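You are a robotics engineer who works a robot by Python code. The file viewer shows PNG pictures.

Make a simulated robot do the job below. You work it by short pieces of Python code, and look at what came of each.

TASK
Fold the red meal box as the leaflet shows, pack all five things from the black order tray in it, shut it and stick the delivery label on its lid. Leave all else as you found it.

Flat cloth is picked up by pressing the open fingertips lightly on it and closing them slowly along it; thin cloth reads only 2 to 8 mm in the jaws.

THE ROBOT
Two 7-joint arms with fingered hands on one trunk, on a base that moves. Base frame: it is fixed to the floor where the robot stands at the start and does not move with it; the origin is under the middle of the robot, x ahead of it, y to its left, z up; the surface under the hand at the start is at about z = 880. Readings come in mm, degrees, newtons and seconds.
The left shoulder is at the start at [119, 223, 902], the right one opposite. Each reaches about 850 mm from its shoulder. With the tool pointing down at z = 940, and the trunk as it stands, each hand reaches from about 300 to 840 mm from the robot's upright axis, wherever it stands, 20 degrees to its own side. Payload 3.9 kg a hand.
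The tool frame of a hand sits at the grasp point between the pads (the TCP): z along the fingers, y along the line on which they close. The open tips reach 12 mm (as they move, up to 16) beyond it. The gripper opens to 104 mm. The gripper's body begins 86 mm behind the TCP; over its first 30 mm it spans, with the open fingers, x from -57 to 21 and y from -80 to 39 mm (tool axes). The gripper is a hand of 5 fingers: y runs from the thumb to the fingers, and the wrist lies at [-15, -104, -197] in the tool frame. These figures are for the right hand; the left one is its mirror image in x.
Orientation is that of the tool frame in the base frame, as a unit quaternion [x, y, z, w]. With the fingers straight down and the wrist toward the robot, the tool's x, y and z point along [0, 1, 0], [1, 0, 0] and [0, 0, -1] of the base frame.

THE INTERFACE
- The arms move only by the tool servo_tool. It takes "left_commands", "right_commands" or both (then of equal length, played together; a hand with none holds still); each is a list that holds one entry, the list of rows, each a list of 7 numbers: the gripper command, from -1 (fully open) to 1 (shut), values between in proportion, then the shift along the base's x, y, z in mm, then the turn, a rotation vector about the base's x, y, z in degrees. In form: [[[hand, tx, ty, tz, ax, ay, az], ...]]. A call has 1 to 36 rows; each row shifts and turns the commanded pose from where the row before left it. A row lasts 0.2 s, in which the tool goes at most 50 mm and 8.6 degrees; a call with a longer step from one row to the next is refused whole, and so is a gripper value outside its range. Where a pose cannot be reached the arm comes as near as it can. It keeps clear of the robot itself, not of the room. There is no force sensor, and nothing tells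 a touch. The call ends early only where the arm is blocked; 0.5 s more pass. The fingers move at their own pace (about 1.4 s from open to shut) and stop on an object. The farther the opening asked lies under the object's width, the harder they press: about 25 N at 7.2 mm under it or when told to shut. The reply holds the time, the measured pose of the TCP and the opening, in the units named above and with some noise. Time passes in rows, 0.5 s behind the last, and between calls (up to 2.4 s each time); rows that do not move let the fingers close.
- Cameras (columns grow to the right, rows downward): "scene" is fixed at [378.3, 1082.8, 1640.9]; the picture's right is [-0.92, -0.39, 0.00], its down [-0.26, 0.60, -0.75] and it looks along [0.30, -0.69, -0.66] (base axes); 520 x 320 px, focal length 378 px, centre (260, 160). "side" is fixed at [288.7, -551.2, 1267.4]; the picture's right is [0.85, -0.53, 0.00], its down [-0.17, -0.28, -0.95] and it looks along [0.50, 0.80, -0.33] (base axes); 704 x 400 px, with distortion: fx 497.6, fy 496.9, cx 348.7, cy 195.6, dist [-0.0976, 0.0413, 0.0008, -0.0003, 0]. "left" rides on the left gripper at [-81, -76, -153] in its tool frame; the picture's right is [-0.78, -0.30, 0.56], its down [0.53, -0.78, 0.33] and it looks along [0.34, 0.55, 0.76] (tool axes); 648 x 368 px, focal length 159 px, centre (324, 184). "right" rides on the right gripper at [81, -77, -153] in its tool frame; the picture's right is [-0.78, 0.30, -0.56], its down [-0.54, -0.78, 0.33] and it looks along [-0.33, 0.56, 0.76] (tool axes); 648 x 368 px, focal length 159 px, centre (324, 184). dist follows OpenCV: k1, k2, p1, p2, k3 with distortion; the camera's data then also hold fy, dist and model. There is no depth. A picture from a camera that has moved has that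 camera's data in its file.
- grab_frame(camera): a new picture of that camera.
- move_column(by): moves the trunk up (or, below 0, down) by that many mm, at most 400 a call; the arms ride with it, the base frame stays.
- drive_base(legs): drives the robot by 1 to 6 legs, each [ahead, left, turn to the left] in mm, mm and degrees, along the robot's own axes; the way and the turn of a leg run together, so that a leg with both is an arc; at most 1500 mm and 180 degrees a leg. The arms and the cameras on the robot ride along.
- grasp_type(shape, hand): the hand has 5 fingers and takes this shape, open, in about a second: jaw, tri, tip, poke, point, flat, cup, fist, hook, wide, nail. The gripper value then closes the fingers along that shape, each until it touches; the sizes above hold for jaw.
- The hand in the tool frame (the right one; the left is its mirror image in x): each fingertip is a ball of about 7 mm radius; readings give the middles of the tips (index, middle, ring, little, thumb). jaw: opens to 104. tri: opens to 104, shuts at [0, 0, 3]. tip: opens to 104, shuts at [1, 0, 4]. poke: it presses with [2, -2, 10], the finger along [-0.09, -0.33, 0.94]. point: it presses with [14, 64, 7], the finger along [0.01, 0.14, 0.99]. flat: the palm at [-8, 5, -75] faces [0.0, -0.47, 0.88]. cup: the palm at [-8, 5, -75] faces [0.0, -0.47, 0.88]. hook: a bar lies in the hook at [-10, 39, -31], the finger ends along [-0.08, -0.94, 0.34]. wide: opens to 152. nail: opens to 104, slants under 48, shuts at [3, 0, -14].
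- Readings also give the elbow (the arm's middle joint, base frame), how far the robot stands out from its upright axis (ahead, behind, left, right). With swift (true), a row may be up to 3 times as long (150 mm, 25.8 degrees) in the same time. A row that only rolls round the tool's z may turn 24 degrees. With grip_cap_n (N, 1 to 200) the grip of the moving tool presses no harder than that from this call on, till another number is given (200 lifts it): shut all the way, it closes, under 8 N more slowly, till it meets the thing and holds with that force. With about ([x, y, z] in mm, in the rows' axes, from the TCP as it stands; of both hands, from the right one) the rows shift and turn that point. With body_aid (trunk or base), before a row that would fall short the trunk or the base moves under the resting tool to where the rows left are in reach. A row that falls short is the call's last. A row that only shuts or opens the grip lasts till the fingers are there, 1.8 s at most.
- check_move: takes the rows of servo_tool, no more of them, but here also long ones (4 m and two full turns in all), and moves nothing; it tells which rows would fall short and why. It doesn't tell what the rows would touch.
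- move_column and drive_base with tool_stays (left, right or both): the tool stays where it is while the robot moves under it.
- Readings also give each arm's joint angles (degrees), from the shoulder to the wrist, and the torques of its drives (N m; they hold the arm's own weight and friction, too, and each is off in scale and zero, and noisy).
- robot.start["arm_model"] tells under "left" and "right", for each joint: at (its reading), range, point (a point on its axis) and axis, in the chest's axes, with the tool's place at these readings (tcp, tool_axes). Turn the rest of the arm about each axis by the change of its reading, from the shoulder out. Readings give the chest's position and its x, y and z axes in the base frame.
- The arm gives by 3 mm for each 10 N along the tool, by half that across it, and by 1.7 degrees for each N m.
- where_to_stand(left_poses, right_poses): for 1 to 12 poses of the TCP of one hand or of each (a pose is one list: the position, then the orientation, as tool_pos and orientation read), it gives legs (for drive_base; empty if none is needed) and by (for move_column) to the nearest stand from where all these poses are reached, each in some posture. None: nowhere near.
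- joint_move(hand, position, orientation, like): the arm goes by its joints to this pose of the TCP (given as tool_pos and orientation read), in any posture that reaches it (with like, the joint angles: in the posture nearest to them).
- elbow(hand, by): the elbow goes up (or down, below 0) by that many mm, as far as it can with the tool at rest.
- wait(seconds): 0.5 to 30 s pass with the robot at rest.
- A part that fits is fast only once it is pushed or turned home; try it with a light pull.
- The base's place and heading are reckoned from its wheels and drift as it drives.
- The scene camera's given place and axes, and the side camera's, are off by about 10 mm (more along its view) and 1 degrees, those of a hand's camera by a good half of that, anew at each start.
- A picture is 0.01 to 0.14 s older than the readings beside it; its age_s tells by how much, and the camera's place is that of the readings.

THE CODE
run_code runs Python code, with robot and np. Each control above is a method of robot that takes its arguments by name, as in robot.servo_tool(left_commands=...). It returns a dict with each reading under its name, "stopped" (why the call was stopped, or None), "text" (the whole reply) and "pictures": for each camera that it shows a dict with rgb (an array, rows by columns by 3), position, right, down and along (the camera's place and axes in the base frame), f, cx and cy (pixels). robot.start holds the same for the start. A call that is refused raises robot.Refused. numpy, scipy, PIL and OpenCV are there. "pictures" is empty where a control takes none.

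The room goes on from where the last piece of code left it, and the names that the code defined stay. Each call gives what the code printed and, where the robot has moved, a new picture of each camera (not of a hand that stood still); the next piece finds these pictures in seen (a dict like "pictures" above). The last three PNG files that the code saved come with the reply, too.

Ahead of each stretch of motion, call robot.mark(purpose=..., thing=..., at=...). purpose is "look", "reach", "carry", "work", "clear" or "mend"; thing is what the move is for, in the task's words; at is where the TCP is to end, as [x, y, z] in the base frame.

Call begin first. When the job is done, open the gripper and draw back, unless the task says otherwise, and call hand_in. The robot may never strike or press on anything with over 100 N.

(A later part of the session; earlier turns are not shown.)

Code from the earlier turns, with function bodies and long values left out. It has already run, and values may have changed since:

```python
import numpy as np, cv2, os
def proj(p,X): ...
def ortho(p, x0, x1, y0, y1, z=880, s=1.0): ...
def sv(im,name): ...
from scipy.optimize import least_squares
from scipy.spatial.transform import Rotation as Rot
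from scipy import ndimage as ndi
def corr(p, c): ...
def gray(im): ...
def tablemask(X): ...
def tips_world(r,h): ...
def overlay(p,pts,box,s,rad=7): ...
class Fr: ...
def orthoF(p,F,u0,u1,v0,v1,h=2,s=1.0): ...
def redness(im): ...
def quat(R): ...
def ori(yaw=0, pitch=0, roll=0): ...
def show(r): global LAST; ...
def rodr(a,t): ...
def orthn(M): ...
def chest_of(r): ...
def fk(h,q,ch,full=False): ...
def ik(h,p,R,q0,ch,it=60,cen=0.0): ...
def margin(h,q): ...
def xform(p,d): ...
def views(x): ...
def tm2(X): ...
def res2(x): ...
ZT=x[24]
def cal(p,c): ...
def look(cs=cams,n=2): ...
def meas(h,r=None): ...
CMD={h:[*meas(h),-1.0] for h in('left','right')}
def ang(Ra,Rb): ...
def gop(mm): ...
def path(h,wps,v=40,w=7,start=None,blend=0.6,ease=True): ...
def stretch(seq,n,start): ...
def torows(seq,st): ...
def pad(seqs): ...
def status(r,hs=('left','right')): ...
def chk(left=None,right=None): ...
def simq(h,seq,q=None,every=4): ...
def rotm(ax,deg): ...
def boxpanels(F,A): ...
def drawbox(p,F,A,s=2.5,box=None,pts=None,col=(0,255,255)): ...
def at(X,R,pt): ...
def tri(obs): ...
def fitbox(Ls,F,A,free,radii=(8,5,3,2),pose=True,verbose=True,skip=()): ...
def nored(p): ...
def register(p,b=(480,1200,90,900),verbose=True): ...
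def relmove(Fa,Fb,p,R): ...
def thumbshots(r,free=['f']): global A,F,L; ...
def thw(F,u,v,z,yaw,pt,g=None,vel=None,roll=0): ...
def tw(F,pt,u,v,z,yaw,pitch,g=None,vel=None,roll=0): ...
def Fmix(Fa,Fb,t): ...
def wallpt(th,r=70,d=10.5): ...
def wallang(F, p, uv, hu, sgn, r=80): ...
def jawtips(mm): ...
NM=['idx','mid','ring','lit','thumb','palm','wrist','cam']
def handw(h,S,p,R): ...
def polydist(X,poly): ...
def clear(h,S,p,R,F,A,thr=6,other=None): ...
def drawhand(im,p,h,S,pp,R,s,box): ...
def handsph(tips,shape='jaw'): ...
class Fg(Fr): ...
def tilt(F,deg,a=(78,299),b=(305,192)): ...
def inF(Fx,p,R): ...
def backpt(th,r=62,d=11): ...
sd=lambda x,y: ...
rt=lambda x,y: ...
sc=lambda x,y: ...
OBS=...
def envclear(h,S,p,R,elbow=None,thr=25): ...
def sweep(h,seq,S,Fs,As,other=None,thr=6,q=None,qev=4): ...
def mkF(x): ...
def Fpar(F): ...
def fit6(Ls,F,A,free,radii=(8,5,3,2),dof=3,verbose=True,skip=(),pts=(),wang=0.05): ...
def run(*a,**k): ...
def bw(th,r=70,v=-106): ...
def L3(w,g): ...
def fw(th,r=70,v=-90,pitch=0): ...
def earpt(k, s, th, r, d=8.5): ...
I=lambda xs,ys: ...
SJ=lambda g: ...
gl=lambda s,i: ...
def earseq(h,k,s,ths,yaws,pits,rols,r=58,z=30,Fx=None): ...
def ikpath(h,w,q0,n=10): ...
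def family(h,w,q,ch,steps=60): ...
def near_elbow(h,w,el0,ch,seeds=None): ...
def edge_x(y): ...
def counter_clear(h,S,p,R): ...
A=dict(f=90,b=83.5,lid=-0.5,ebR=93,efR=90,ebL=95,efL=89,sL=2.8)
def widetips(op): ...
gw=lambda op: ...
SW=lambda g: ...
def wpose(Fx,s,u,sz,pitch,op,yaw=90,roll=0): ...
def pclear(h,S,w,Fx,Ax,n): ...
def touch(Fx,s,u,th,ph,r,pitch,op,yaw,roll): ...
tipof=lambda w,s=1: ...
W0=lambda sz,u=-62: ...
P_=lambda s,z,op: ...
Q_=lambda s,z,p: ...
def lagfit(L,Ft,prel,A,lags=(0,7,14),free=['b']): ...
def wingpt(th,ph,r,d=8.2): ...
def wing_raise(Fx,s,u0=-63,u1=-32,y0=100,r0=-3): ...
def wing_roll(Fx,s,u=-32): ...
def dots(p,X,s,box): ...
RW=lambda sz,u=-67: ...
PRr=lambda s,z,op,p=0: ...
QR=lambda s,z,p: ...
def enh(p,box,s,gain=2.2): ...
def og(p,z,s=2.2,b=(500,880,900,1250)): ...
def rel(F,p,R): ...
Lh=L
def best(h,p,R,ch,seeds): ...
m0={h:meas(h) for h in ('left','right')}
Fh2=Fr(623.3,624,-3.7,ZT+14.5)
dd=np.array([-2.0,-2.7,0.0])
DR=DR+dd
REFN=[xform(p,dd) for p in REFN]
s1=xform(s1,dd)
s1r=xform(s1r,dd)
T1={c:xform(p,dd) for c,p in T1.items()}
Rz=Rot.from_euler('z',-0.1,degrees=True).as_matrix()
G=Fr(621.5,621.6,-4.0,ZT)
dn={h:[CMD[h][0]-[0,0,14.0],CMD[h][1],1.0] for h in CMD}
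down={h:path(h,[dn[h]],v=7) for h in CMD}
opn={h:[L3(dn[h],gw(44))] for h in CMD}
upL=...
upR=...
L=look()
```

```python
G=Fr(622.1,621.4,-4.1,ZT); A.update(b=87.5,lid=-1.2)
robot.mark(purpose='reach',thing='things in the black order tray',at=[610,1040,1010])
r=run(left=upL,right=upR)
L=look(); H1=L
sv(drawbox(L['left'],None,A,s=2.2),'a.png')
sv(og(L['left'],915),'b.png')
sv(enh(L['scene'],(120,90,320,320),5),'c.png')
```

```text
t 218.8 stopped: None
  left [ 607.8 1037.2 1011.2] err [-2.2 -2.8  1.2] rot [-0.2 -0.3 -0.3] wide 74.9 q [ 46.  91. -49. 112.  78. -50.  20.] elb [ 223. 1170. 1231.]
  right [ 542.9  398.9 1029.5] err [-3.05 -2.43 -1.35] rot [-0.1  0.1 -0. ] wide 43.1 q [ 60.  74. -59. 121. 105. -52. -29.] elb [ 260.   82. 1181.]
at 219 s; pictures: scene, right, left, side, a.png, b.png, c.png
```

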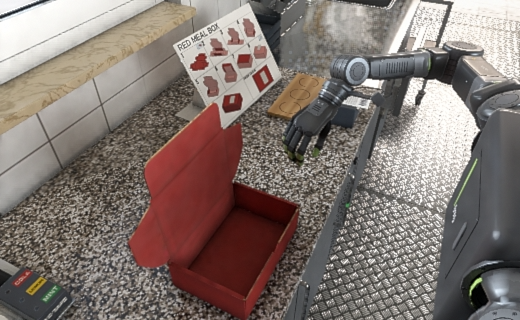

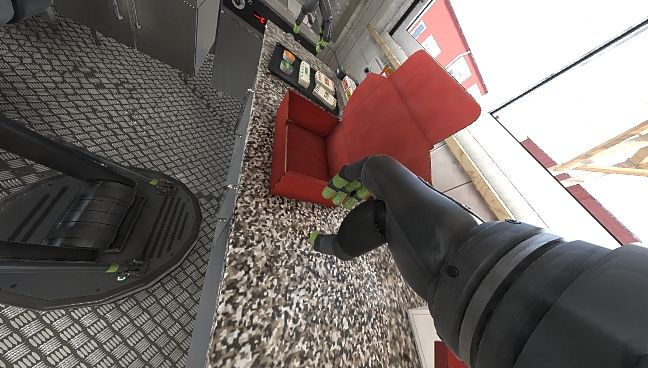

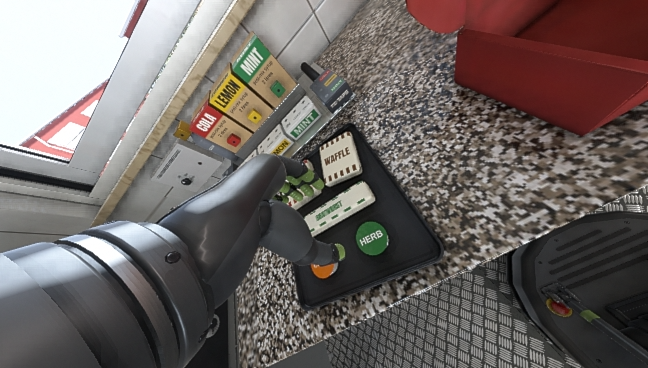

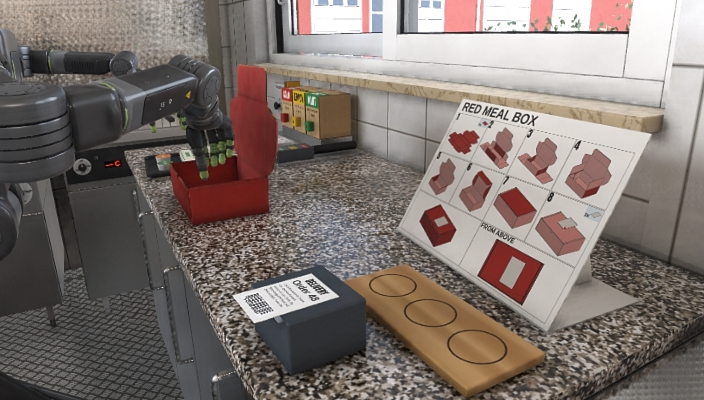

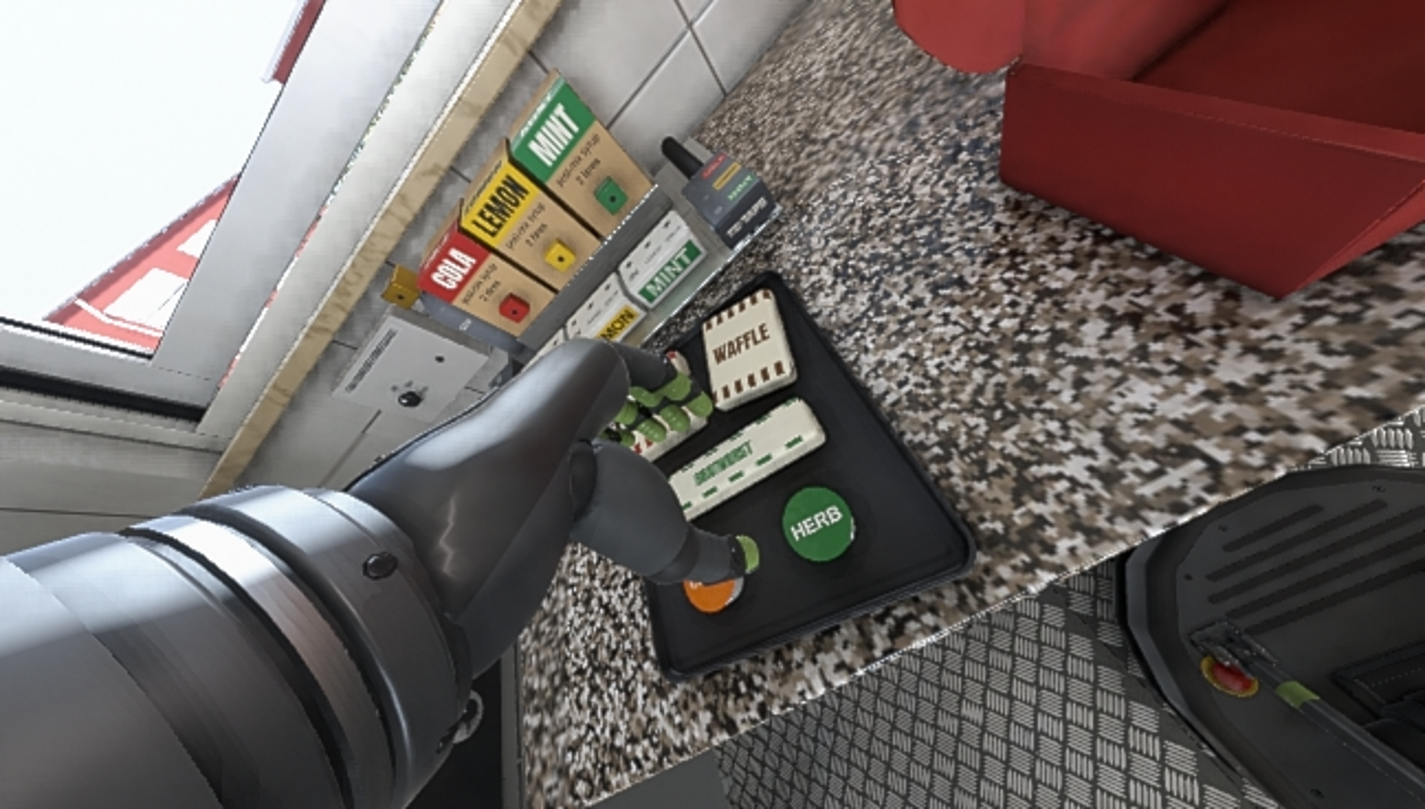

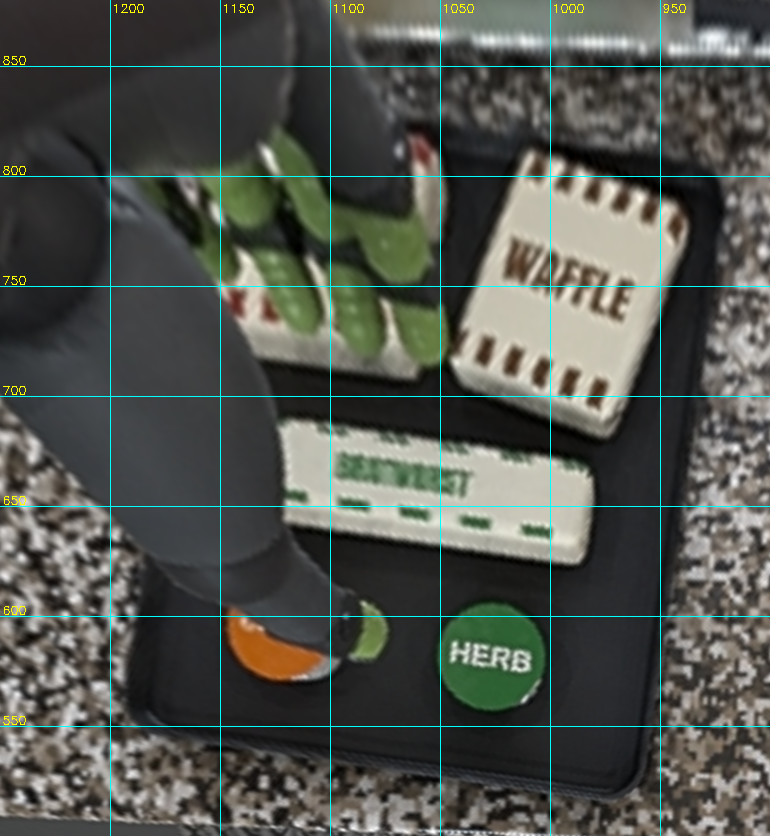

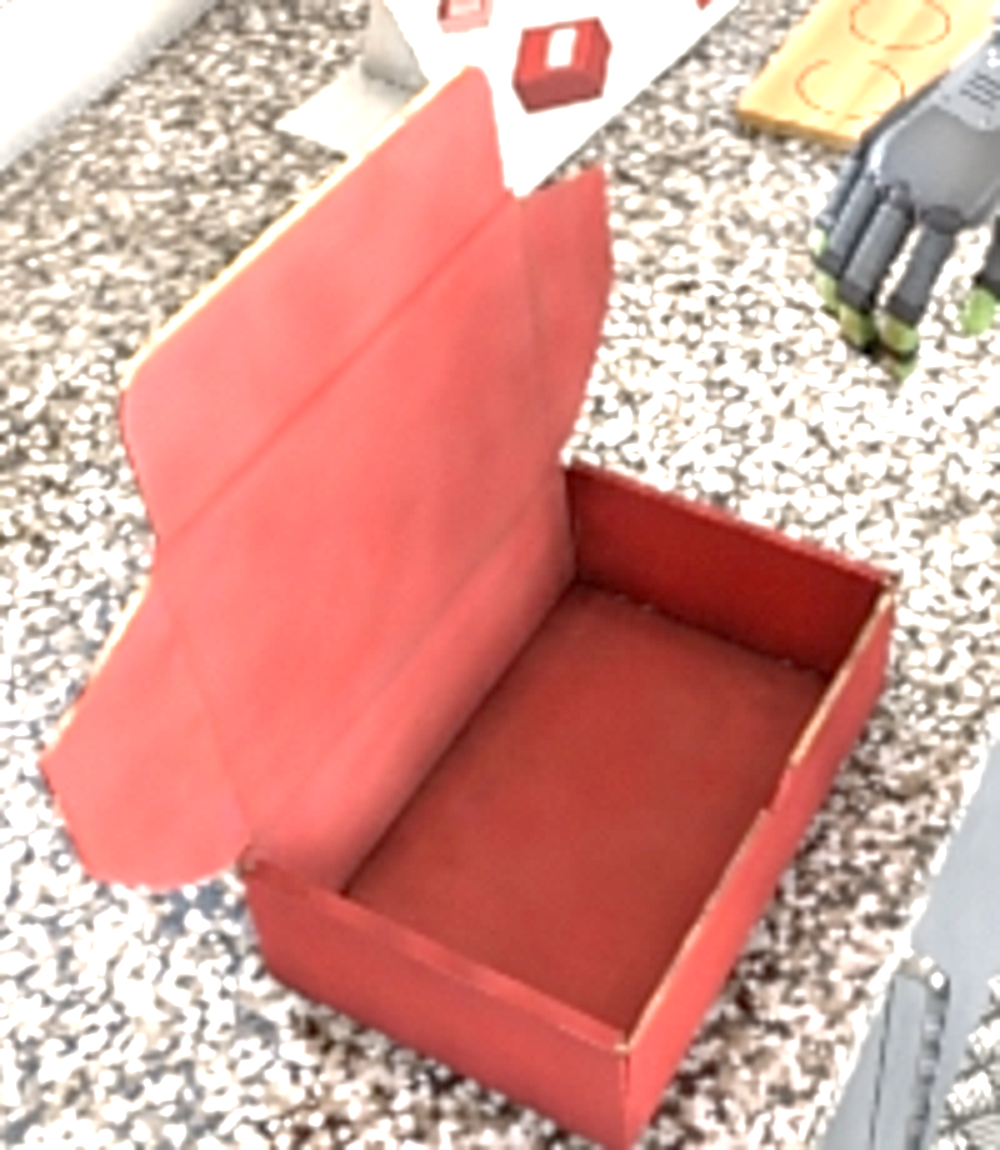

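```python
CMD['left'][0]=CMD['left'][0]+[-1.6,-3.0,0.5]; CMD['right'][0]=CMD['right'][0]+[-3.1,-1.9,-0.7]
views={'H1L':H1['left'],'s1':s1,'s1r':s1r,'H1R':H1['right'],'T1L':T1['left'],'T1R':T1['right']}
for k,p in views.items(): print(k,p['position'].round(0))
def patch(p,c,z,hw,s=1.5):
    return cv2.GaussianBlur(ortho(p,c[0]-hw[0],c[0]+hw[0],c[1]-hw[1],c[1]+hw[1],z=z,s=s).astype(np.float32),(0,0),1.5)
def ncc(a,b):
    a=a-a.mean((0,1)); b=b-b.mean((0,1)); return float((a*b).sum()/np.sqrt((a*a).sum()*(b*b).sum()))
regs={k:register(p,b=(490,880,760,1250)) for k,p in views.items()}
zs=np.arange(890,935,1.0)
for nm,c,hw in [('waffle',(755,992),(30,28)),('long',(660,1030),(16,35)),('herb',(582,1026),(22,22)),('toast',(775,1085),(30,22))]:
    for a,b in [('H1L','s1'),('H1L','s1r'),('s1','s1r'),('H1L','H1R'),('H1L','T1L'),('s1','T1L')]:
        sc=[ncc(patch(views[a],c,z,hw),patch(views[b],c,z,hw)) for z in zs]; i=int(np.argmax(sc)); print(nm,a,b,zs[i],round(sc[i],2),end=' | ')
    print()
sv(np.concatenate([og(H1['right'],915,s=1.8),og(s1r,915,s=1.8)],1),'a.png')
sv(np.concatenate([og(T1['left'],915,s=1.8),og(T1['right'],915,s=1.8)],1),'b.png')
sv(enh(H1['right'],(255,30,355,120),10),'c.png')
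```

```text
H1L [ 520.  967. 1166.]
s1 [ 518.  850. 1273.]
s1r [ 529.  574. 1324.]
H1R [ 423.  341. 1174.]
T1L [ 406.  900. 1121.]
T1R [ 444.  569. 1165.]
n 109 dpos [-1.57 -0.81  0.84] drot [0.01 0.18 0.03] med 0.20272649444433455
n 113 dpos [-0.3  -0.2   0.18] drot [0.   0.08 0.03] med 0.1899843473900802
n 107 dpos [ 0.45  0.45 -0.5 ] drot [ 0.01 -0.01  0.04] med 0.17927311172364568
few 6
n 22 dpos [ 0.52  0.98 -0.02] drot [-0.13 -0.09  0.03] med 0.3181563532408944
n 47 dpos [0.59 0.96 0.2 ] drot [ 0.01 -0.1   0.06] med 0.16172996935673467
waffle H1L s1 905.0 0.89 | waffle H1L s1r 903.0 0.76 | waffle s1 s1r 903.0 0.91 | waffle H1L H1R 907.0 0.77 | waffle H1L T1L 901.0 0.92 | waffle s1 T1L 904.0 0.85 | 
long H1L s1 918.0 0.95 | code141:7: RuntimeWarning: invalid value encountered in scalar divide
  a=a-a.mean((0,1)); b=b-b.mean((0,1)); return float((a*b).sum()/np.sqrt((a*a).sum()*(b*b).sum()))
long H1L s1r 903.0 nan | long s1 s1r 903.0 nan | long H1L H1R 915.0 0.91 | long H1L T1L 910.0 0.56 | long s1 T1L 912.0 0.67 | 
herb H1L s1 890.0 0.4 | herb H1L s1r 890.0 nan | herb s1 s1r 890.0 nan | herb H1L H1R 908.0 0.72 | herb H1L T1L 922.0 0.12 | herb s1 T1L 921.0 0.46 | 
toast H1L s1 890.0 0.18 | toast H1L s1r 929.0 nan | toast s1 s1r 929.0 nan | toast H1L H1R 911.0 0.04 | toast H1L T1L 934.0 0.13 | toast s1 T1L 911.0 0.46 |
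at 219 s; pictures: a.png, b.png, c.png
```

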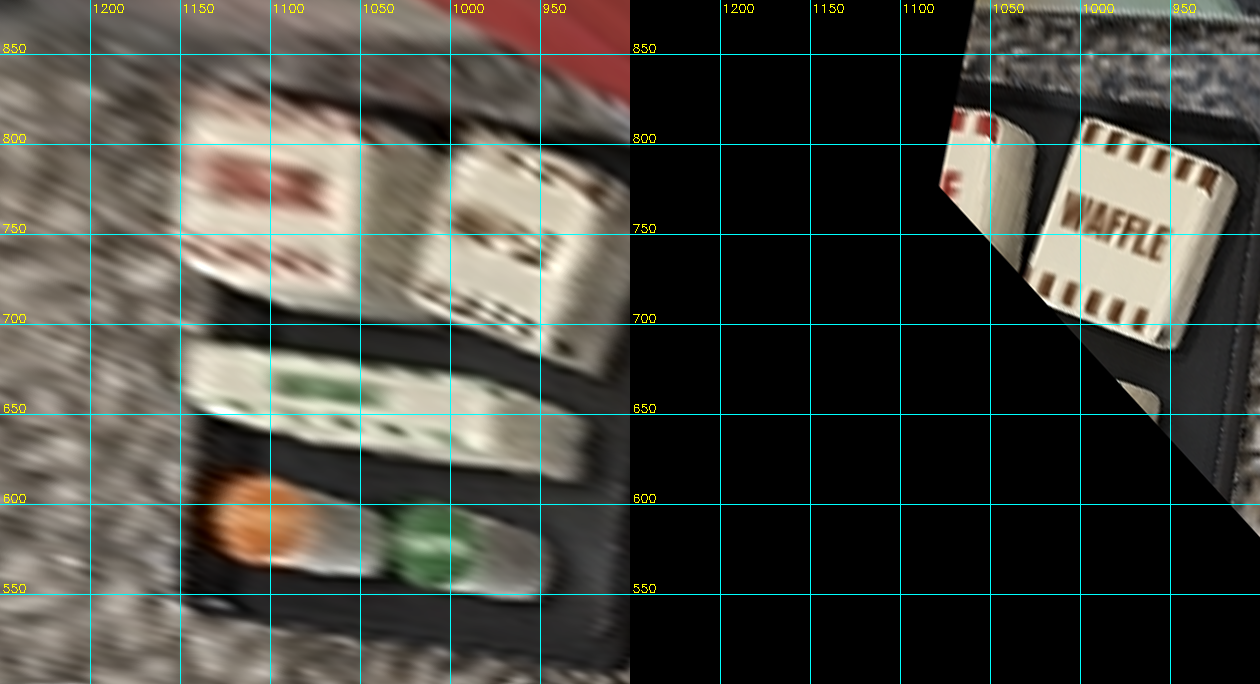

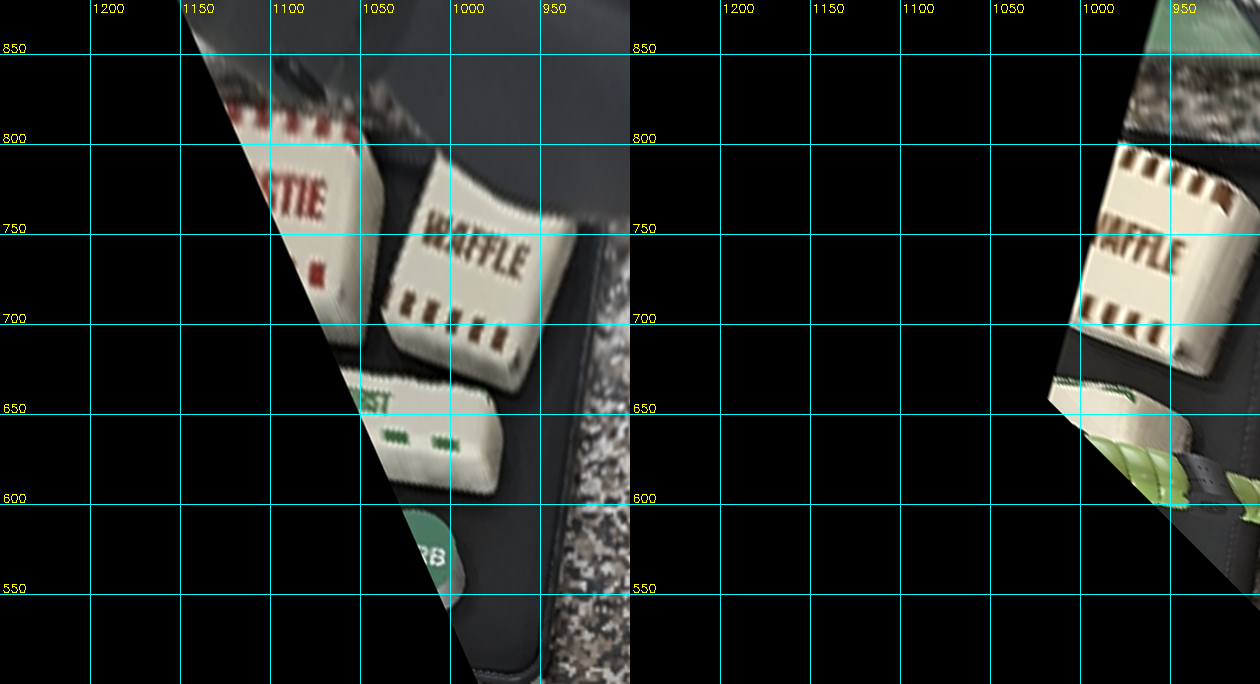

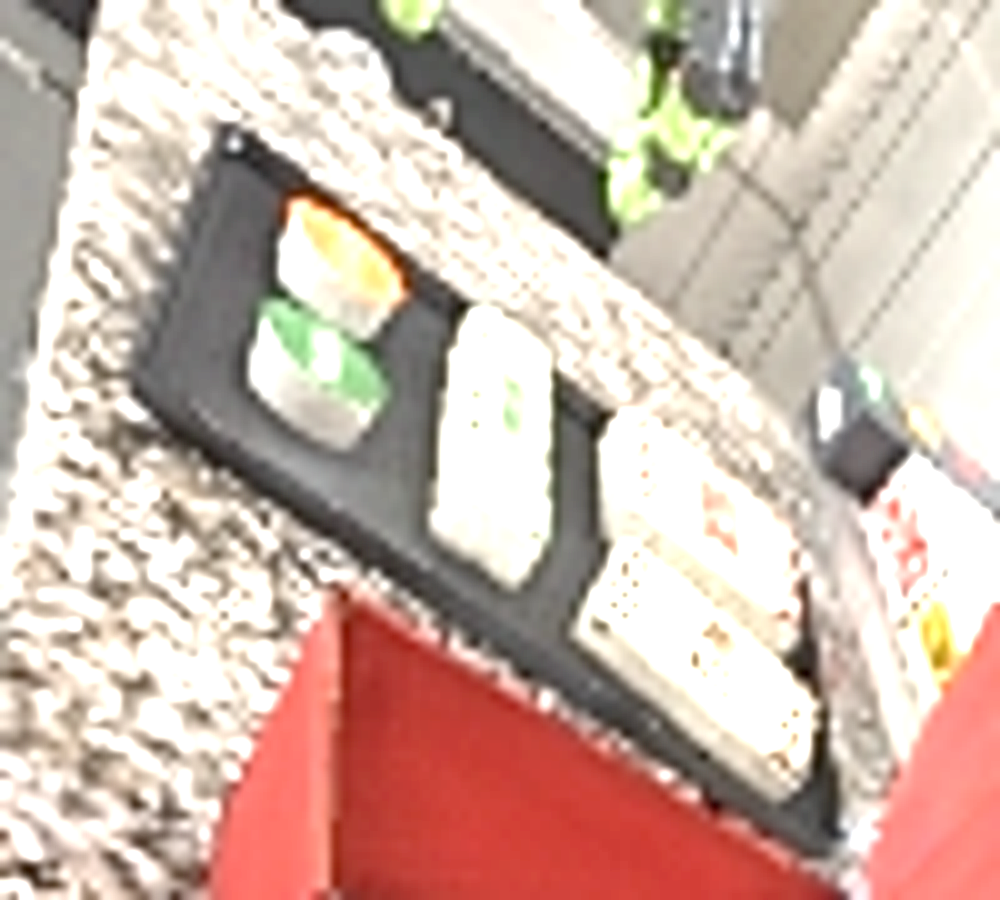

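```python
from scipy.spatial import ConvexHull
def blockpts(x,z0,c=4.0):
    cx,cy,yaw,Lx,Ly,H=x; P=[]
    for sx in (-1,1):
        for sy in (-1,1):
            for zz,sz in ((0,1),(H,-1)):
                P+= [[sx*Lx/2,sy*(Ly/2-c),zz+sz*c],[sx*(Lx/2-c),sy*Ly/2,zz+sz*c],[sx*(Lx/2-c),sy*(Ly/2-c),zz],[sx*(Lx/2-c*.42),sy*(Ly/2-c*.42),zz+sz*c*.42]]
    return np.array(P)@Rot.from_euler('z',yaw,degrees=True).as_matrix().T+[cx,cy,z0]
def potpts(x,z0):
    cx,cy,r1,r0,H=x; t=np.linspace(0,2*np.pi,32,endpoint=False)
    return np.r_[np.c_[cx+r1*np.cos(t),cy+r1*np.sin(t),np.full(32,z0+H)],np.c_[cx+r0*np.cos(t),cy+r0*np.sin(t),np.full(32,z0)]]
def silfit(ps,model,x0,z0,sig,dark=75,bright=105,radii=(5,3,2,1.5),feat=None):
    x=np.array(x0,float); x0=x.copy()
    IM=[cv2.GaussianBlur((feat(p['rgb']) if feat else p['rgb'].max(2)).astype(np.float32),(0,0),0.5) for p in ps]
    for Rr in radii:
        data=[]
        for p,I in zip(ps,IM):
            u=proj(p,model(x,z0))
            if np.abs(u).max()>4000: continue
            hv=ConvexHull(u).vertices; cen=u.mean(0); D=[]
            for a,b in zip(hv,np.roll(hv,-1)):
                l=np.linalg.norm(u[b]-u[a]); n=np.array([u[b][1]-u[a][1],u[a][0]-u[b][0]])/l
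                if n@(u[a]-cen)<0:n=-n
                k=int(l/2+np.random.rand())
                for t in (np.arange(k)+.5)/max(k,1):
                    q=u[a]*(1-t)+u[b]*t
                    if not(4<q[0]<I.shape[1]-4 and 4<q[1]<I.shape[0]-4): continue
                    ss=np.arange(-Rr-1.5,Rr+1.51,.25); pr=ndi.map_coordinates(I,[q[1]+ss*n[1]-.5,q[0]+ss*n[0]-.5],order=1,mode='nearest')
                    g=pr[:-12]-pr[12:]; j=g.argmax()
                    if pr[j]<bright or pr[j+12]>dark: continue
                    th=(pr[j]+pr[j+12])/2; c=np.where((pr[j:j+12]>th)&(pr[j+1:j+13]<=th))[0][0]+j
                    D.append((a,b,t,*(q+n*(ss[c]+.25*(pr[c]-th)/(pr[c]-pr[c+1]))),*n))
            if D: data.append((p,np.array(D)))
        def rs(y):
            X=model(y,z0); o=[]
            for p,D in data:
                u=proj(p,X); q=u[D[:,0].astype(int)]*(1-D[:,2:3])+u[D[:,1].astype(int)]*D[:,2:3]; o.append(((q-D[:,3:5])*D[:,5:7]).sum(1))
            return np.r_[np.concatenate(o)/0.4,(y-x0)/np.array(sig)]
        s=least_squares(rs,x,loss='cauchy'); x=s.x
    print(x.round(1),[len(d) for _,d in data],'med',np.median(np.abs(s.fun)).round(2)*0.4); return x
ZF=ZT+3
ps=[regs[k] for k in ('H1L','s1','s1r','H1R','T1L','T1R')]
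IT={}
IT['waffle']=silfit(ps,blockpts,(757,993,-19,105,80,21),ZF,[10,10,10,10,10,10])
IT['toastie']=silfit(ps,blockpts,(775,1105,-6,105,100,33),ZF,[10,10,10,10,10,10])
IT['long']=silfit(ps,blockpts,(659,1065,-8,44,160,33),ZF,[10,10,10,10,10,10])
IT['herb']=silfit(ps,potpts,(583,1028,24,23,24),ZF,[10,10,5,5,10],bright=85,dark=65)
IT['orange']=silfit(ps,potpts,(596,1128,24,23,24),ZF,[10,10,5,5,10],bright=85,dark=65)
def itpts(k): return (potpts if k in('herb','orange') else blockpts)(IT[k],ZF)
def drawit(p,s=6,ks=None,Xs=None):
    Xs=Xs or [itpts(k) for k in (ks or IT)]
    U=[proj(p,X) for X in Xs]; a=np.concatenate(U); H_,W_=p['rgb'].shape[:2]
    b=(int(max(0,a[:,0].min()-8)),int(max(0,a[:,1].min()-8)),int(min(W_,a[:,0].max()+8)),int(min(H_,a[:,1].max()+8)))
    im=drawbox(p,None,A,s=s,box=b)
    for u in U: cv2.polylines(im,[((u[ConvexHull(u).vertices]-b[:2])*s*16).astype(np.int32)],True,(0,255,255),1,cv2.LINE_AA,4)
    return im
sv(drawit(regs['H1L']),'a.png'); sv(drawit(regs['H1R'],10),'b.png'); sv(drawit(regs['s1'],7),'c.png')
```

```text
[761.4 992.4 -20.6 109.4  82.3  20.9] [73, 59, 135, 21, 61, 80] med 0.20800000000000002
[ 782.2 1111.5   -8.3   99.4   99.5   27.2] [30, 24, 35, 13, 26] med 0.192
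[ 664.2 1068.6   -8.3   38.9  171.6   28.6] [84, 44, 13, 26, 71, 33] med 0.23199999999999998
[ 581.9 1027.9   25.3   20.7   21.6] [51, 21, 17, 24] med 0.18000000000000002
[ 595.7 1126.3   24.7   19.9   23.6] [25, 18, 12] med 0.11599999999999999
at 219 s; pictures: a.png, b.png, c.png
```

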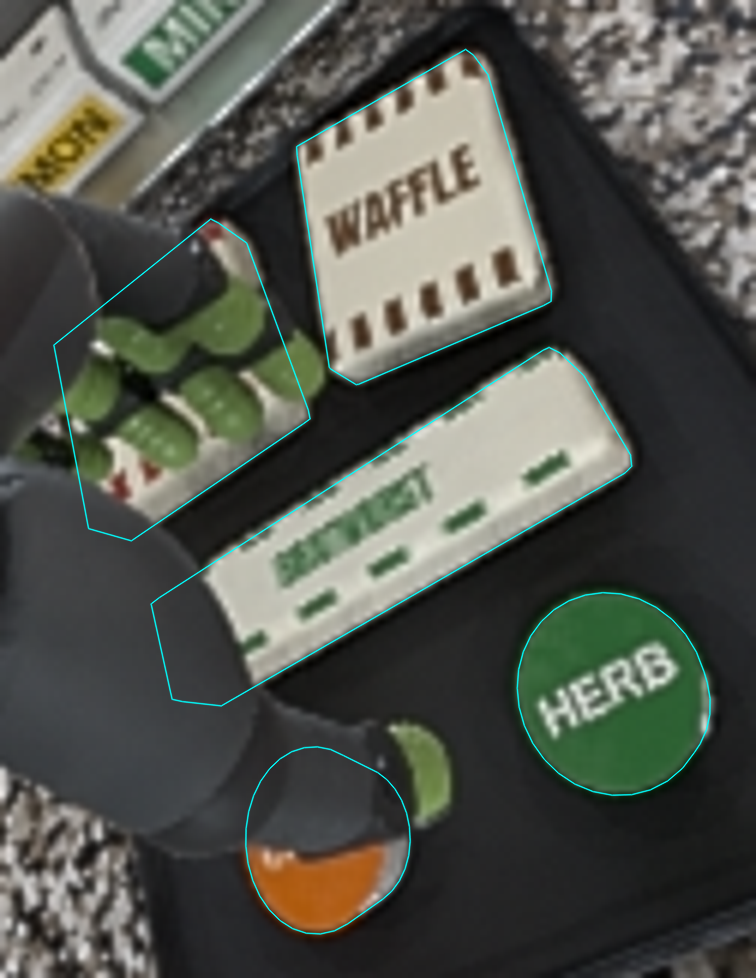

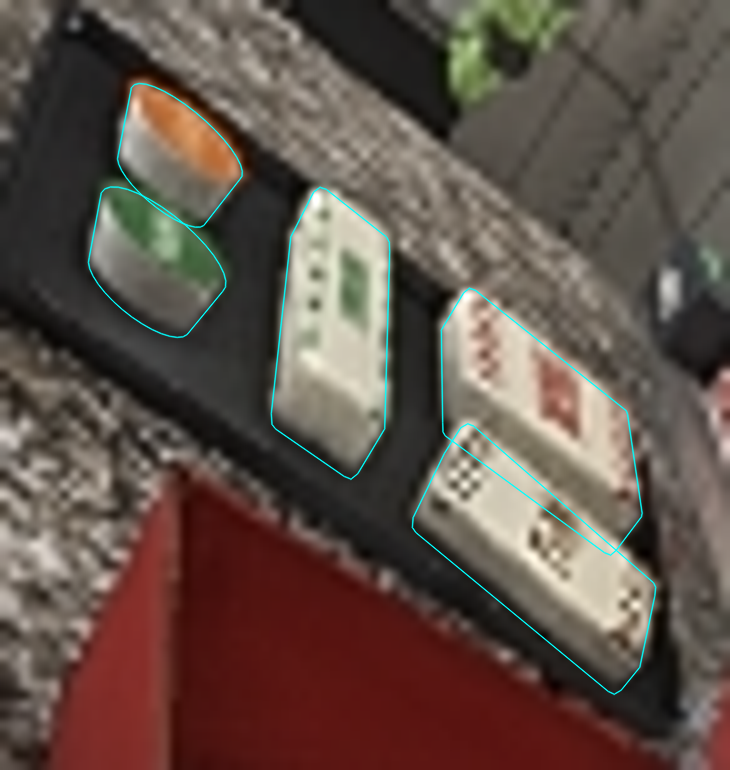

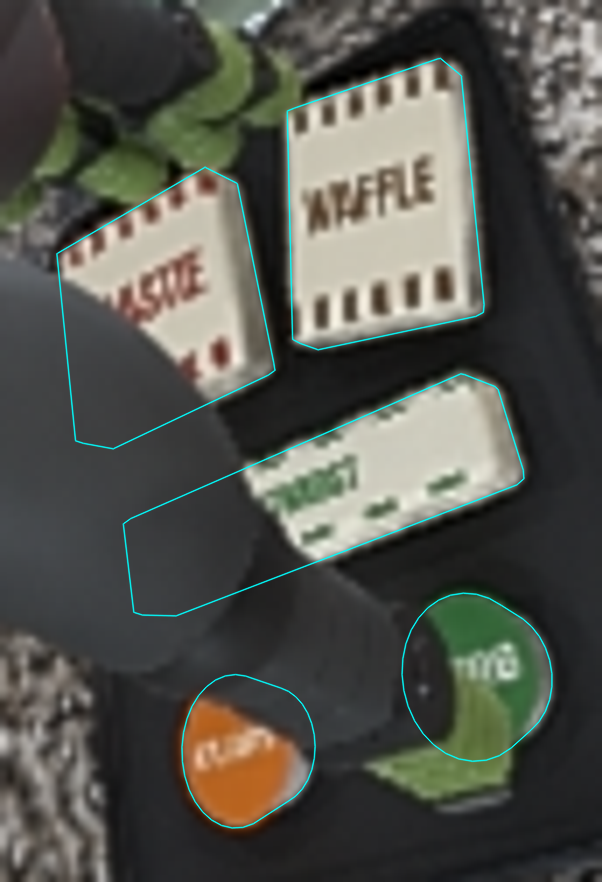

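```python
for op in (47,58,92,108,118):
    S=SW(gw(op))
    for pt in (0,10,15):
        X=handw('left',S,np.array([0,0,17.]),ori(0,pt)); r_=S[:,3]
        m=X[:,2]-r_<80; m30=X[:,2]-r_*0.7<30
        print(op,pt,'fwd all %.0f'%(X[:,0]+r_).max(),'| <80: back %.0f left %.0f right %.0f'%((X[m,0]-r_[m]).min(),(X[m,1]+r_[m]).max(),(X[m,1]-r_[m]).min()),'| <30: fwd %.0f back %.0f left %.0f'%((X[m30,0]+r_[m30]).max(),(X[m30,0]-r_[m30]).min(),(X[m30,1]+r_[m30]).max()),'low %.1f'%(X[:,2]-r_).min())
print(widetips(47),widetips(118))
# tray rim
sv(enh(regs['H1L'],(285,110,460,320),6),'a.png')
```

```text
47 0 fwd all 61 | <80: back -57 left 54 right -23 | <30: fwd 55 back -50 left 50 low 5.0
47 10 fwd all 54 | <80: back -64 left 54 right -23 | <30: fwd 51 back -54 left 35 low -0.5
47 15 fwd all 50 | <80: back -67 left 54 right -23 | <30: fwd 45 back -58 left 35 low -3.1
58 0 fwd all 64 | <80: back -59 left 54 right -23 | <30: fwd 59 back -54 left 50 low 5.1
58 10 fwd all 57 | <80: back -67 left 54 right -23 | <30: fwd 55 back -58 left 35 low -1.3
58 15 fwd all 53 | <80: back -70 left 54 right -23 | <30: fwd 50 back -62 left 35 low -4.4
92 0 fwd all 70 | <80: back -65 left 54 right -23 | <30: fwd 70 back -65 left 50 low 5.4
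92 10 fwd all 67 | <80: back -71 left 54 right -23 | <30: fwd 64 back -68 left 35 low -4.0
92 15 fwd all 64 | <80: back -74 left 54 right -23 | <30: fwd 61 back -70 left 35 low -8.5
108 0 fwd all 75 | <80: back -71 left 54 right -23 | <30: fwd 75 back -71 left 36 low 6.0
108 10 fwd all 71 | <80: back -71 left 54 right -23 | <30: fwd 69 back -71 left 36 low -4.8
108 15 fwd all 69 | <80: back -73 left 54 right -23 | <30: fwd 67 back -72 left 36 low -10.0
118 0 fwd all 79 | <80: back -76 left 55 right -23 | <30: fwd 79 back -76 left 36 low 7.8
118 10 fwd all 75 | <80: back -75 left 55 right -23 | <30: fwd 74 back -75 left 36 low -3.7
118 15 fwd all 72 | <80: back -76 left 54 right -23 | <30: fwd 72 back -75 left 18 low -9.4
[[  6.    30.5    3.55]
 [-11.    30.5    4.  ]
 [-27.45  31.5    0.  ]
 [-42.45  31.24 -15.16]
 [  0.   -31.5    2.55]] [[  6.    66.58  -0.5 ]
 [-11.    66.58   1.08]
 [-28.    66.71  -2.77]
 [-44.46  61.96 -20.02]
 [  1.17 -66.42  -0.33]]
at 219 s; pictures: a.png
```

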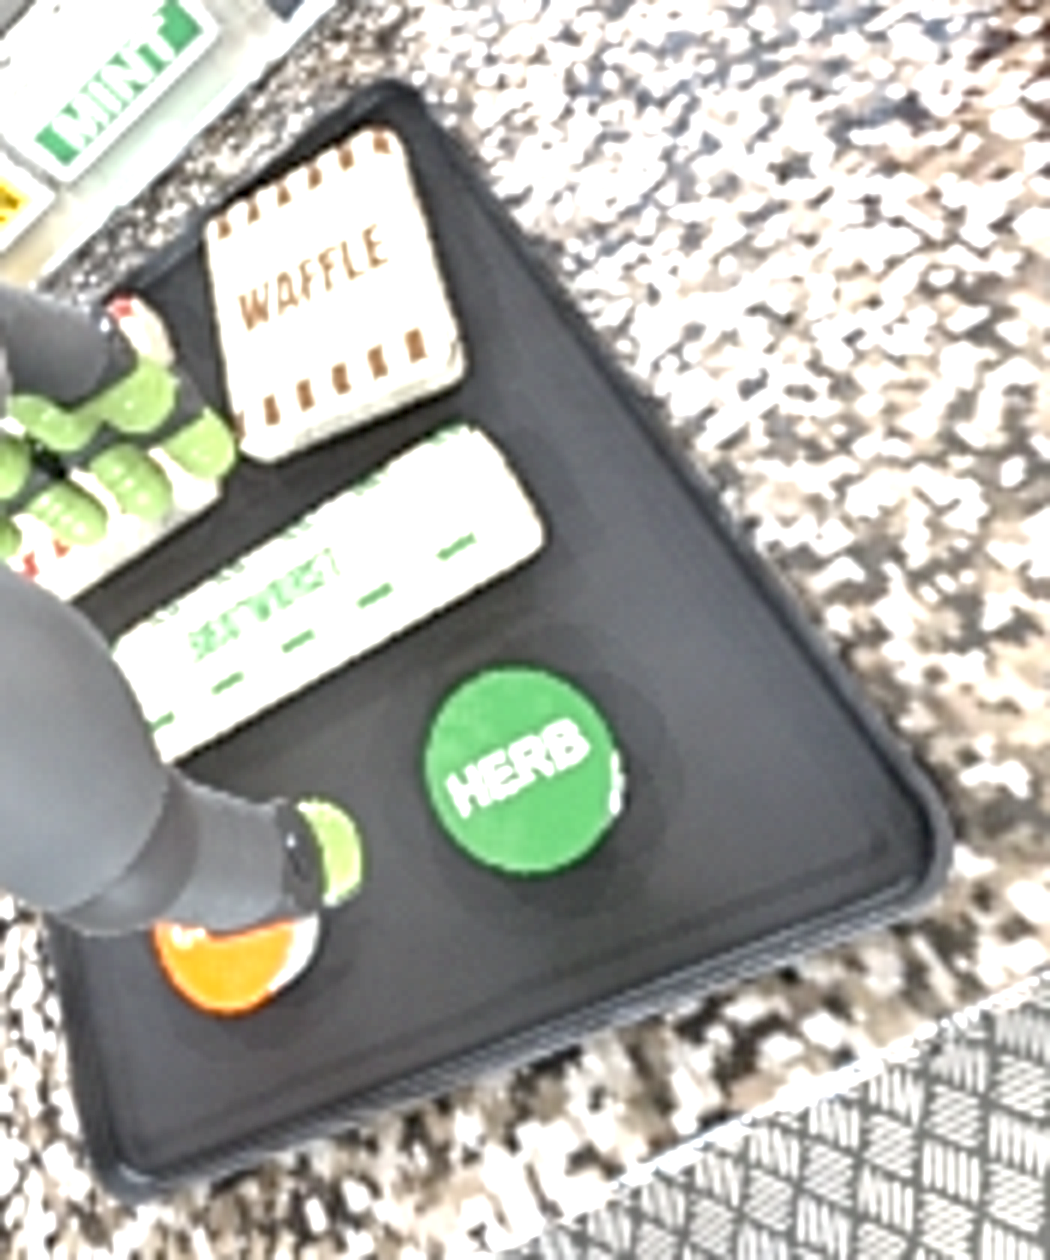

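```python
def rblock(x,z0=None):
    cx,cy,yaw,Lx,Ly,H,zb,c=x; P=[]
    dirs=[(1,0,0),(0,1,0),(0,0,1),(.707,.707,0),(.707,0,.707),(0,.707,.707),(.577,.577,.577)]
    for sx in (-1,1):
        for sy in (-1,1):
            for sz in (-1,1):
                for d in dirs: P.append([sx*(Lx/2-c+c*d[0]),sy*(Ly/2-c+c*d[1]),H/2+sz*(H/2-c+c*d[2])])
    return np.array(P)@Rot.from_euler('z',yaw,degrees=True).as_matrix().T+[cx,cy,zb]
IB={}
for k in ('waffle','toastie','long'):
    IB[k]=silfit(ps,rblock,(*IT[k],ZF,5),0,[10,10,10,10,10,10,5,3],radii=(2,2,1.5))
pp=lambda x,z0:potpts(x[:5],x[5])
for k in ('herb','orange'): silfit(ps,pp,(*IT[k],ZF),0,[10,10,5,5,10,5],bright=80,dark=65,radii=(2,2,1.5))
# tray outline: dark inside, brighter outside
def traypts(x,z0):
    cx,cy,yaw,Lx,Ly,H,ins=x; P=[]; c=14
    for sx in (-1,1):
        for sy in (-1,1):
            for a in np.radians([0,30,60,90]):
                P.append([sx*(Lx/2-c+c*np.cos(a)),sy*(Ly/2-c+c*np.sin(a)),H]); P.append([sx*(Lx/2-ins-c+c*np.cos(a)),sy*(Ly/2-ins-c+c*np.sin(a)),0])
    return np.array(P)@Rot.from_euler('z',yaw,degrees=True).as_matrix().T+[cx,cy,ZT]
TRY=silfit(ps,traypts,(690,1070,-8,290,245,15,3),0,[20,20,10,20,20,10,3],dark=255-75,bright=255-62,feat=lambda a:255-a.max(2),radii=(8,5,3,2))
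Xs=[traypts(TRY,0)[::2]]+[rblock(IB[k]) for k in IB]
sv(drawit(regs['H1L'],5,Xs=Xs),'a.png'); sv(drawit(regs['H1R'],10,Xs=Xs),'b.png'); sv(drawit(regs['s1r'],5,Xs=[x for x in Xs[:2]]),'c.png')
```

```text
[760.7 991.7 -20.7 110.8  84.7  17.9 886.3   5.4] [72, 57, 132, 22, 58, 80] med 0.132
[ 781.1 1109.5   -8.   101.2   99.8   27.   885.     7.3] [29, 25, 38, 13, 26] med 0.15600000000000003
[ 663.3 1067.5   -8.4   41.1  172.3   26.3  886.2    6.1] [83, 44, 13, 30, 69, 33] med 0.136
[ 581.7 1027.9   25.2   21.8   19.2  886.6] [48, 18, 21, 32] med 0.188
[ 595.5 1125.3   24.8   20.9   20.2  888.3] [23, 20, 13] med 0.084
[ 687.2 1061.1   -8.1  317.3  261.2   15.1    3.6] [131, 115, 99, 86, 47, 73] med 0.6240000000000001
at 219 s; pictures: a.png, b.png, c.png
```

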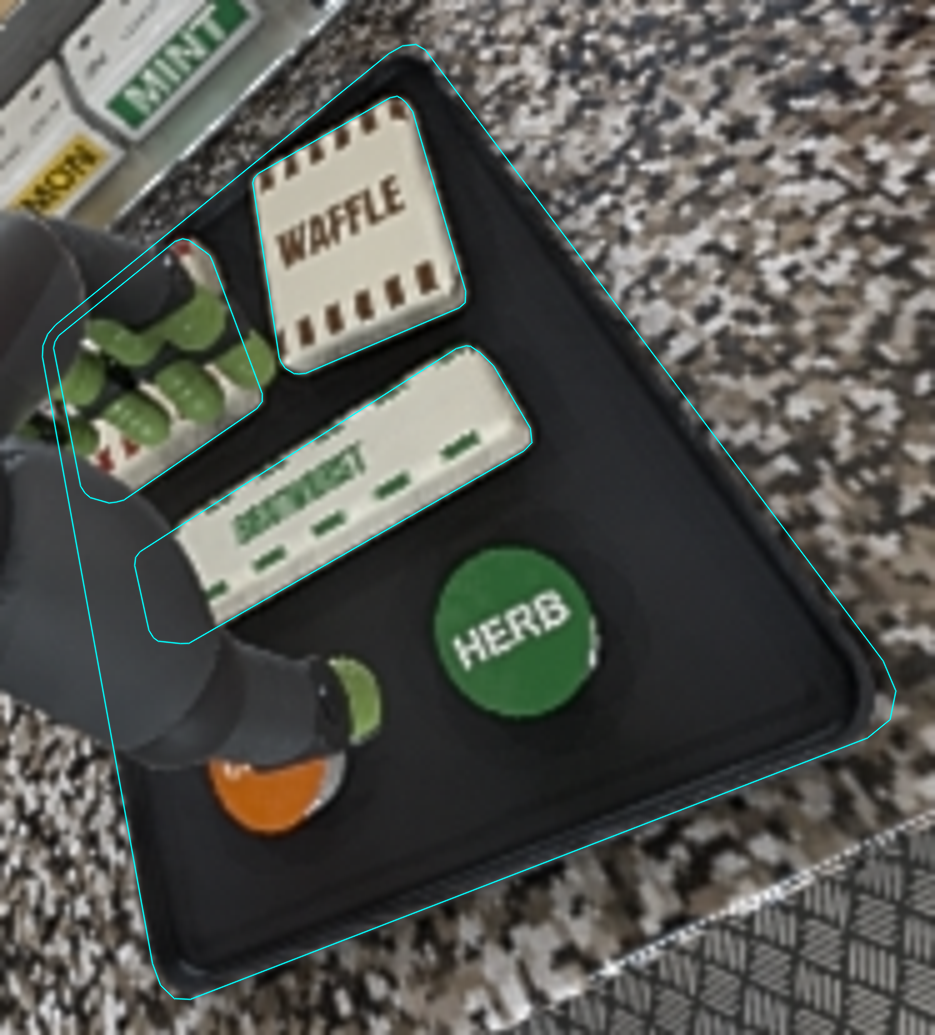

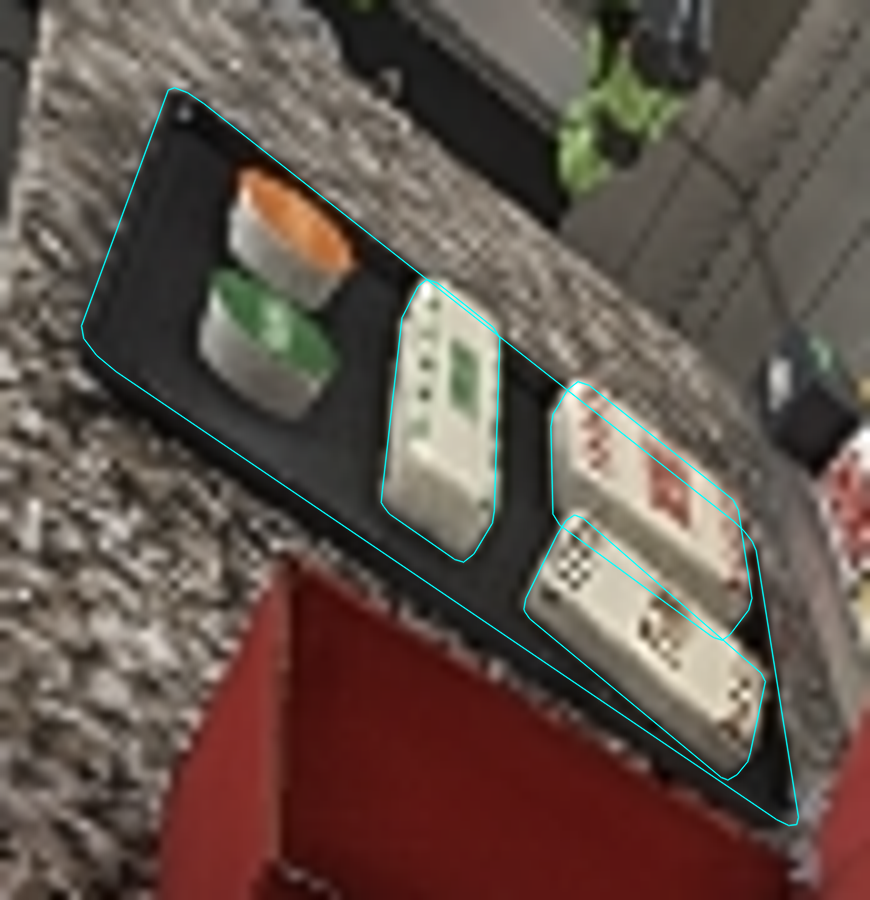

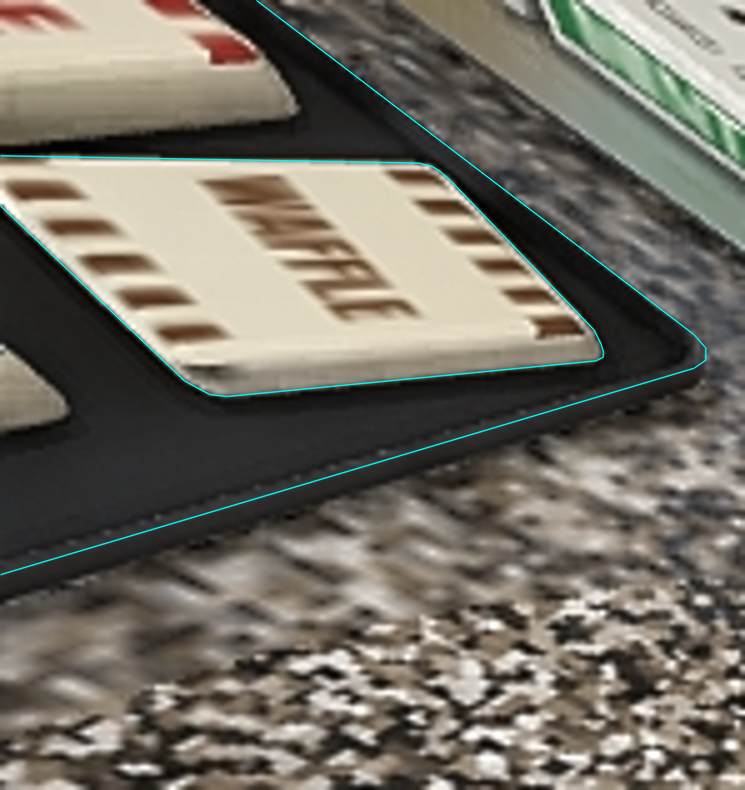

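```python
ZF=885.3
ITEMS={k:dict(c=np.array([IB[k][0],IB[k][1]]),yaw=IB[k][2],L=IB[k][3],W=IB[k][4],z0=ZF,H=h_,r=6) for k,h_ in (('waffle',19.5),('toastie',28.5),('long',28.5))}
ITEMS['herb']=dict(c=np.array([581.8,1027.9]),yaw=0,L=50,W=50,z0=ZF,H=21.5,r=None)
ITEMS['orange']=dict(c=np.array([595.6,1125.8]),yaw=0,L=50,W=50,z0=ZF,H=21.5,r=None)
def itdist(X,it):
    Y=(X-[*it['c'],it['z0']+it['H']/2])@Rot.from_euler('z',it['yaw'],degrees=True).as_matrix()
    if it['r'] is None:
        q=np.c_[np.hypot(Y[:,0],Y[:,1])-it['L']/2,np.abs(Y[:,2])-it['H']/2]; return np.linalg.norm(np.maximum(q,0),axis=1)+np.minimum(q.max(1),0)
    q=np.abs(Y)-(np.array([it['L'],it['W'],it['H']])/2-it['r']); return np.linalg.norm(np.maximum(q,0),axis=1)+np.minimum(q.max(1),0)-it['r']
def rimdist(X):
    Y=(X-[687.2,1061.1,0])@Rot.from_euler('z',-8.1,degrees=True).as_matrix()
    d2=np.maximum(np.abs(Y[:,0])-154,np.abs(Y[:,1])-126); return np.minimum(np.hypot(np.maximum(np.abs(d2)-2.5,0),np.maximum(X[:,2]-896,0)),np.where(d2<0,X[:,2]-ZF,99))
def itsweep(h,seq,Sf,skip=(),thr=5):
    for i,(p,R,g) in enumerate(seq):
        S=Sf(g); X=handw(h,S,p,R); out=[]
        for k,d in [(k,itdist(X,it)) for k,it in ITEMS.items() if k not in skip]+[('tray',rimdist(X))]:
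            d=d-S[:,3]
            if d.min()<thr: out.append(f'{NM[int(S[d.argmin(),4])]}-{k}:{d.min():.1f}')
        if out: print('  it',i,p.round(0),' '.join(out))
OBS.pop('tray',None)
it=ITEMS['long']; Rg=ori(it['yaw'],8); pg=np.array([*it['c'],902.5])
go=path('left',[(pg+[0,0,48],Rg,gw(56),32),(pg,Rg,gw(56),20)],blend=0.8)
itsweep('left',go,SW); sweep('left',go,SW,G,A)
gL=gw(41)
tgt=G.w([39,22,22]); Rp=ori(G.a,18)
car=path('left',[(pg+[0,0,45],Rg,gL,22),(np.array([655,930,1012.]),ori(-6,12),gL),(G.w([24,60,128]),ori(G.a,17),gL),(G.w([30,22,112]),Rp,gL,30)],start=[pg,Rg,gL],blend=0.9)
low=path('left',[(G.w([38,22,60]),Rp,gL,26),(tgt,Rp,gL,14)],start=car[-1])
print(len(go),len(car),len(low))
sweep('left',car+low+[[tgt,Rp,gw(48)]],SW,G,A,other=('right',SW(gw(44)),*CMD['right'][:2]))
```

```text
it 6 [ 663. 1067.  902.] thumb-tray:0.3
0 [ 617. 1042. 1001.] [ 43.  90. -49. 110.  76. -48.  19.]   
4 [ 663. 1067.  928.] [ 33.  82. -47.  97.  72. -32.  13.]   
6 [ 663. 1067.  902.] [ 29.  79. -45.  95.  70. -30.  13.]  thumb-table:5 
7 15 6
0 [ 663. 1067.  913.] [ 37.  81. -54.  96.  71. -29.  14.]   
4 [658. 985. 986.] [ 38.  80. -44. 113.  55. -45.  36.]   
8 [ 653.  836. 1011.] [ 46.  59. -48. 127.  33. -73.  55.]   
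12 [ 651.  685. 1006.] [ 54.  32. -63. 123.  15. -92.  66.]   
16 [659. 641. 956.] [ 48.  24. -65. 115.   3. -89.  66.]   
17 [662. 641. 937.]   mid-b:5 mid-lid:5 
18 [662. 641. 923.]   mid-b:4 mid-lid:4 
19 [662. 641. 909.]   thumb-base:5 mid-b:3 mid-lid:5 
20 [663. 641. 903.] [ 35.  21. -58. 110.  -6. -81.  60.]  thumb-base:-1 mid-b:3 thumb-table:1 
21 [663. 641. 903.] [ 34.  20. -56. 110.  -7. -81.  58.]  thumb-base:-2 idx-b:4 mid-b:0 ring-b:4 thumb-table:0
at 219 s; pictures: none, as the robot has not moved
```

```python
pg=np.array([*it['c'],904.0])
go=path('left',[(pg+[0,0,48],Rg,gw(56),32),(pg,Rg,gw(56),20)],blend=0.8)
robot.mark(purpose='reach',thing='bratwurst packet',at=list(map(float,pg)))
r=run(left=go+[[pg,Rg,1.0]],grip_cap_n=12)
print(r['left_fingertips'],r['left_opening'])
L=look(['left','right'])
sv(drawbox(L['left'],None,A,s=4,box=(230,90,480,330)),'a.png')
sv(drawbox(L['right'],None,A,s=9,box=(255,30,355,120)),'b.png')
```

```text
t 221.8 stopped: None
  left [ 663.5 1066.7  904.4] err [ 0.24 -0.77  0.4 ] rot [-0.1  0.1 -0.2] wide 35.8 q [ 37.  81. -55.  96.  70. -28.  15.] elb [ 254. 1161. 1181.]
  right [ 542.9  399.1 1029.5] err [ 0.05 -0.33 -0.65] rot [-0.1  0.1 -0. ] wide 43.1 q [ 60.  74. -59. 121. 105. -52. -29.] elb [ 260.   82. 1181.]
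[[-6.0, 23.6, 3.9], [11.2, 25.0, 3.8], [28.0, 24.2, 1.1], [42.0, 21.6, -12.0], [-1.6, -26.9, 3.5]] 35.8
at 222 s; pictures: scene, left, side, a.png, b.png
```

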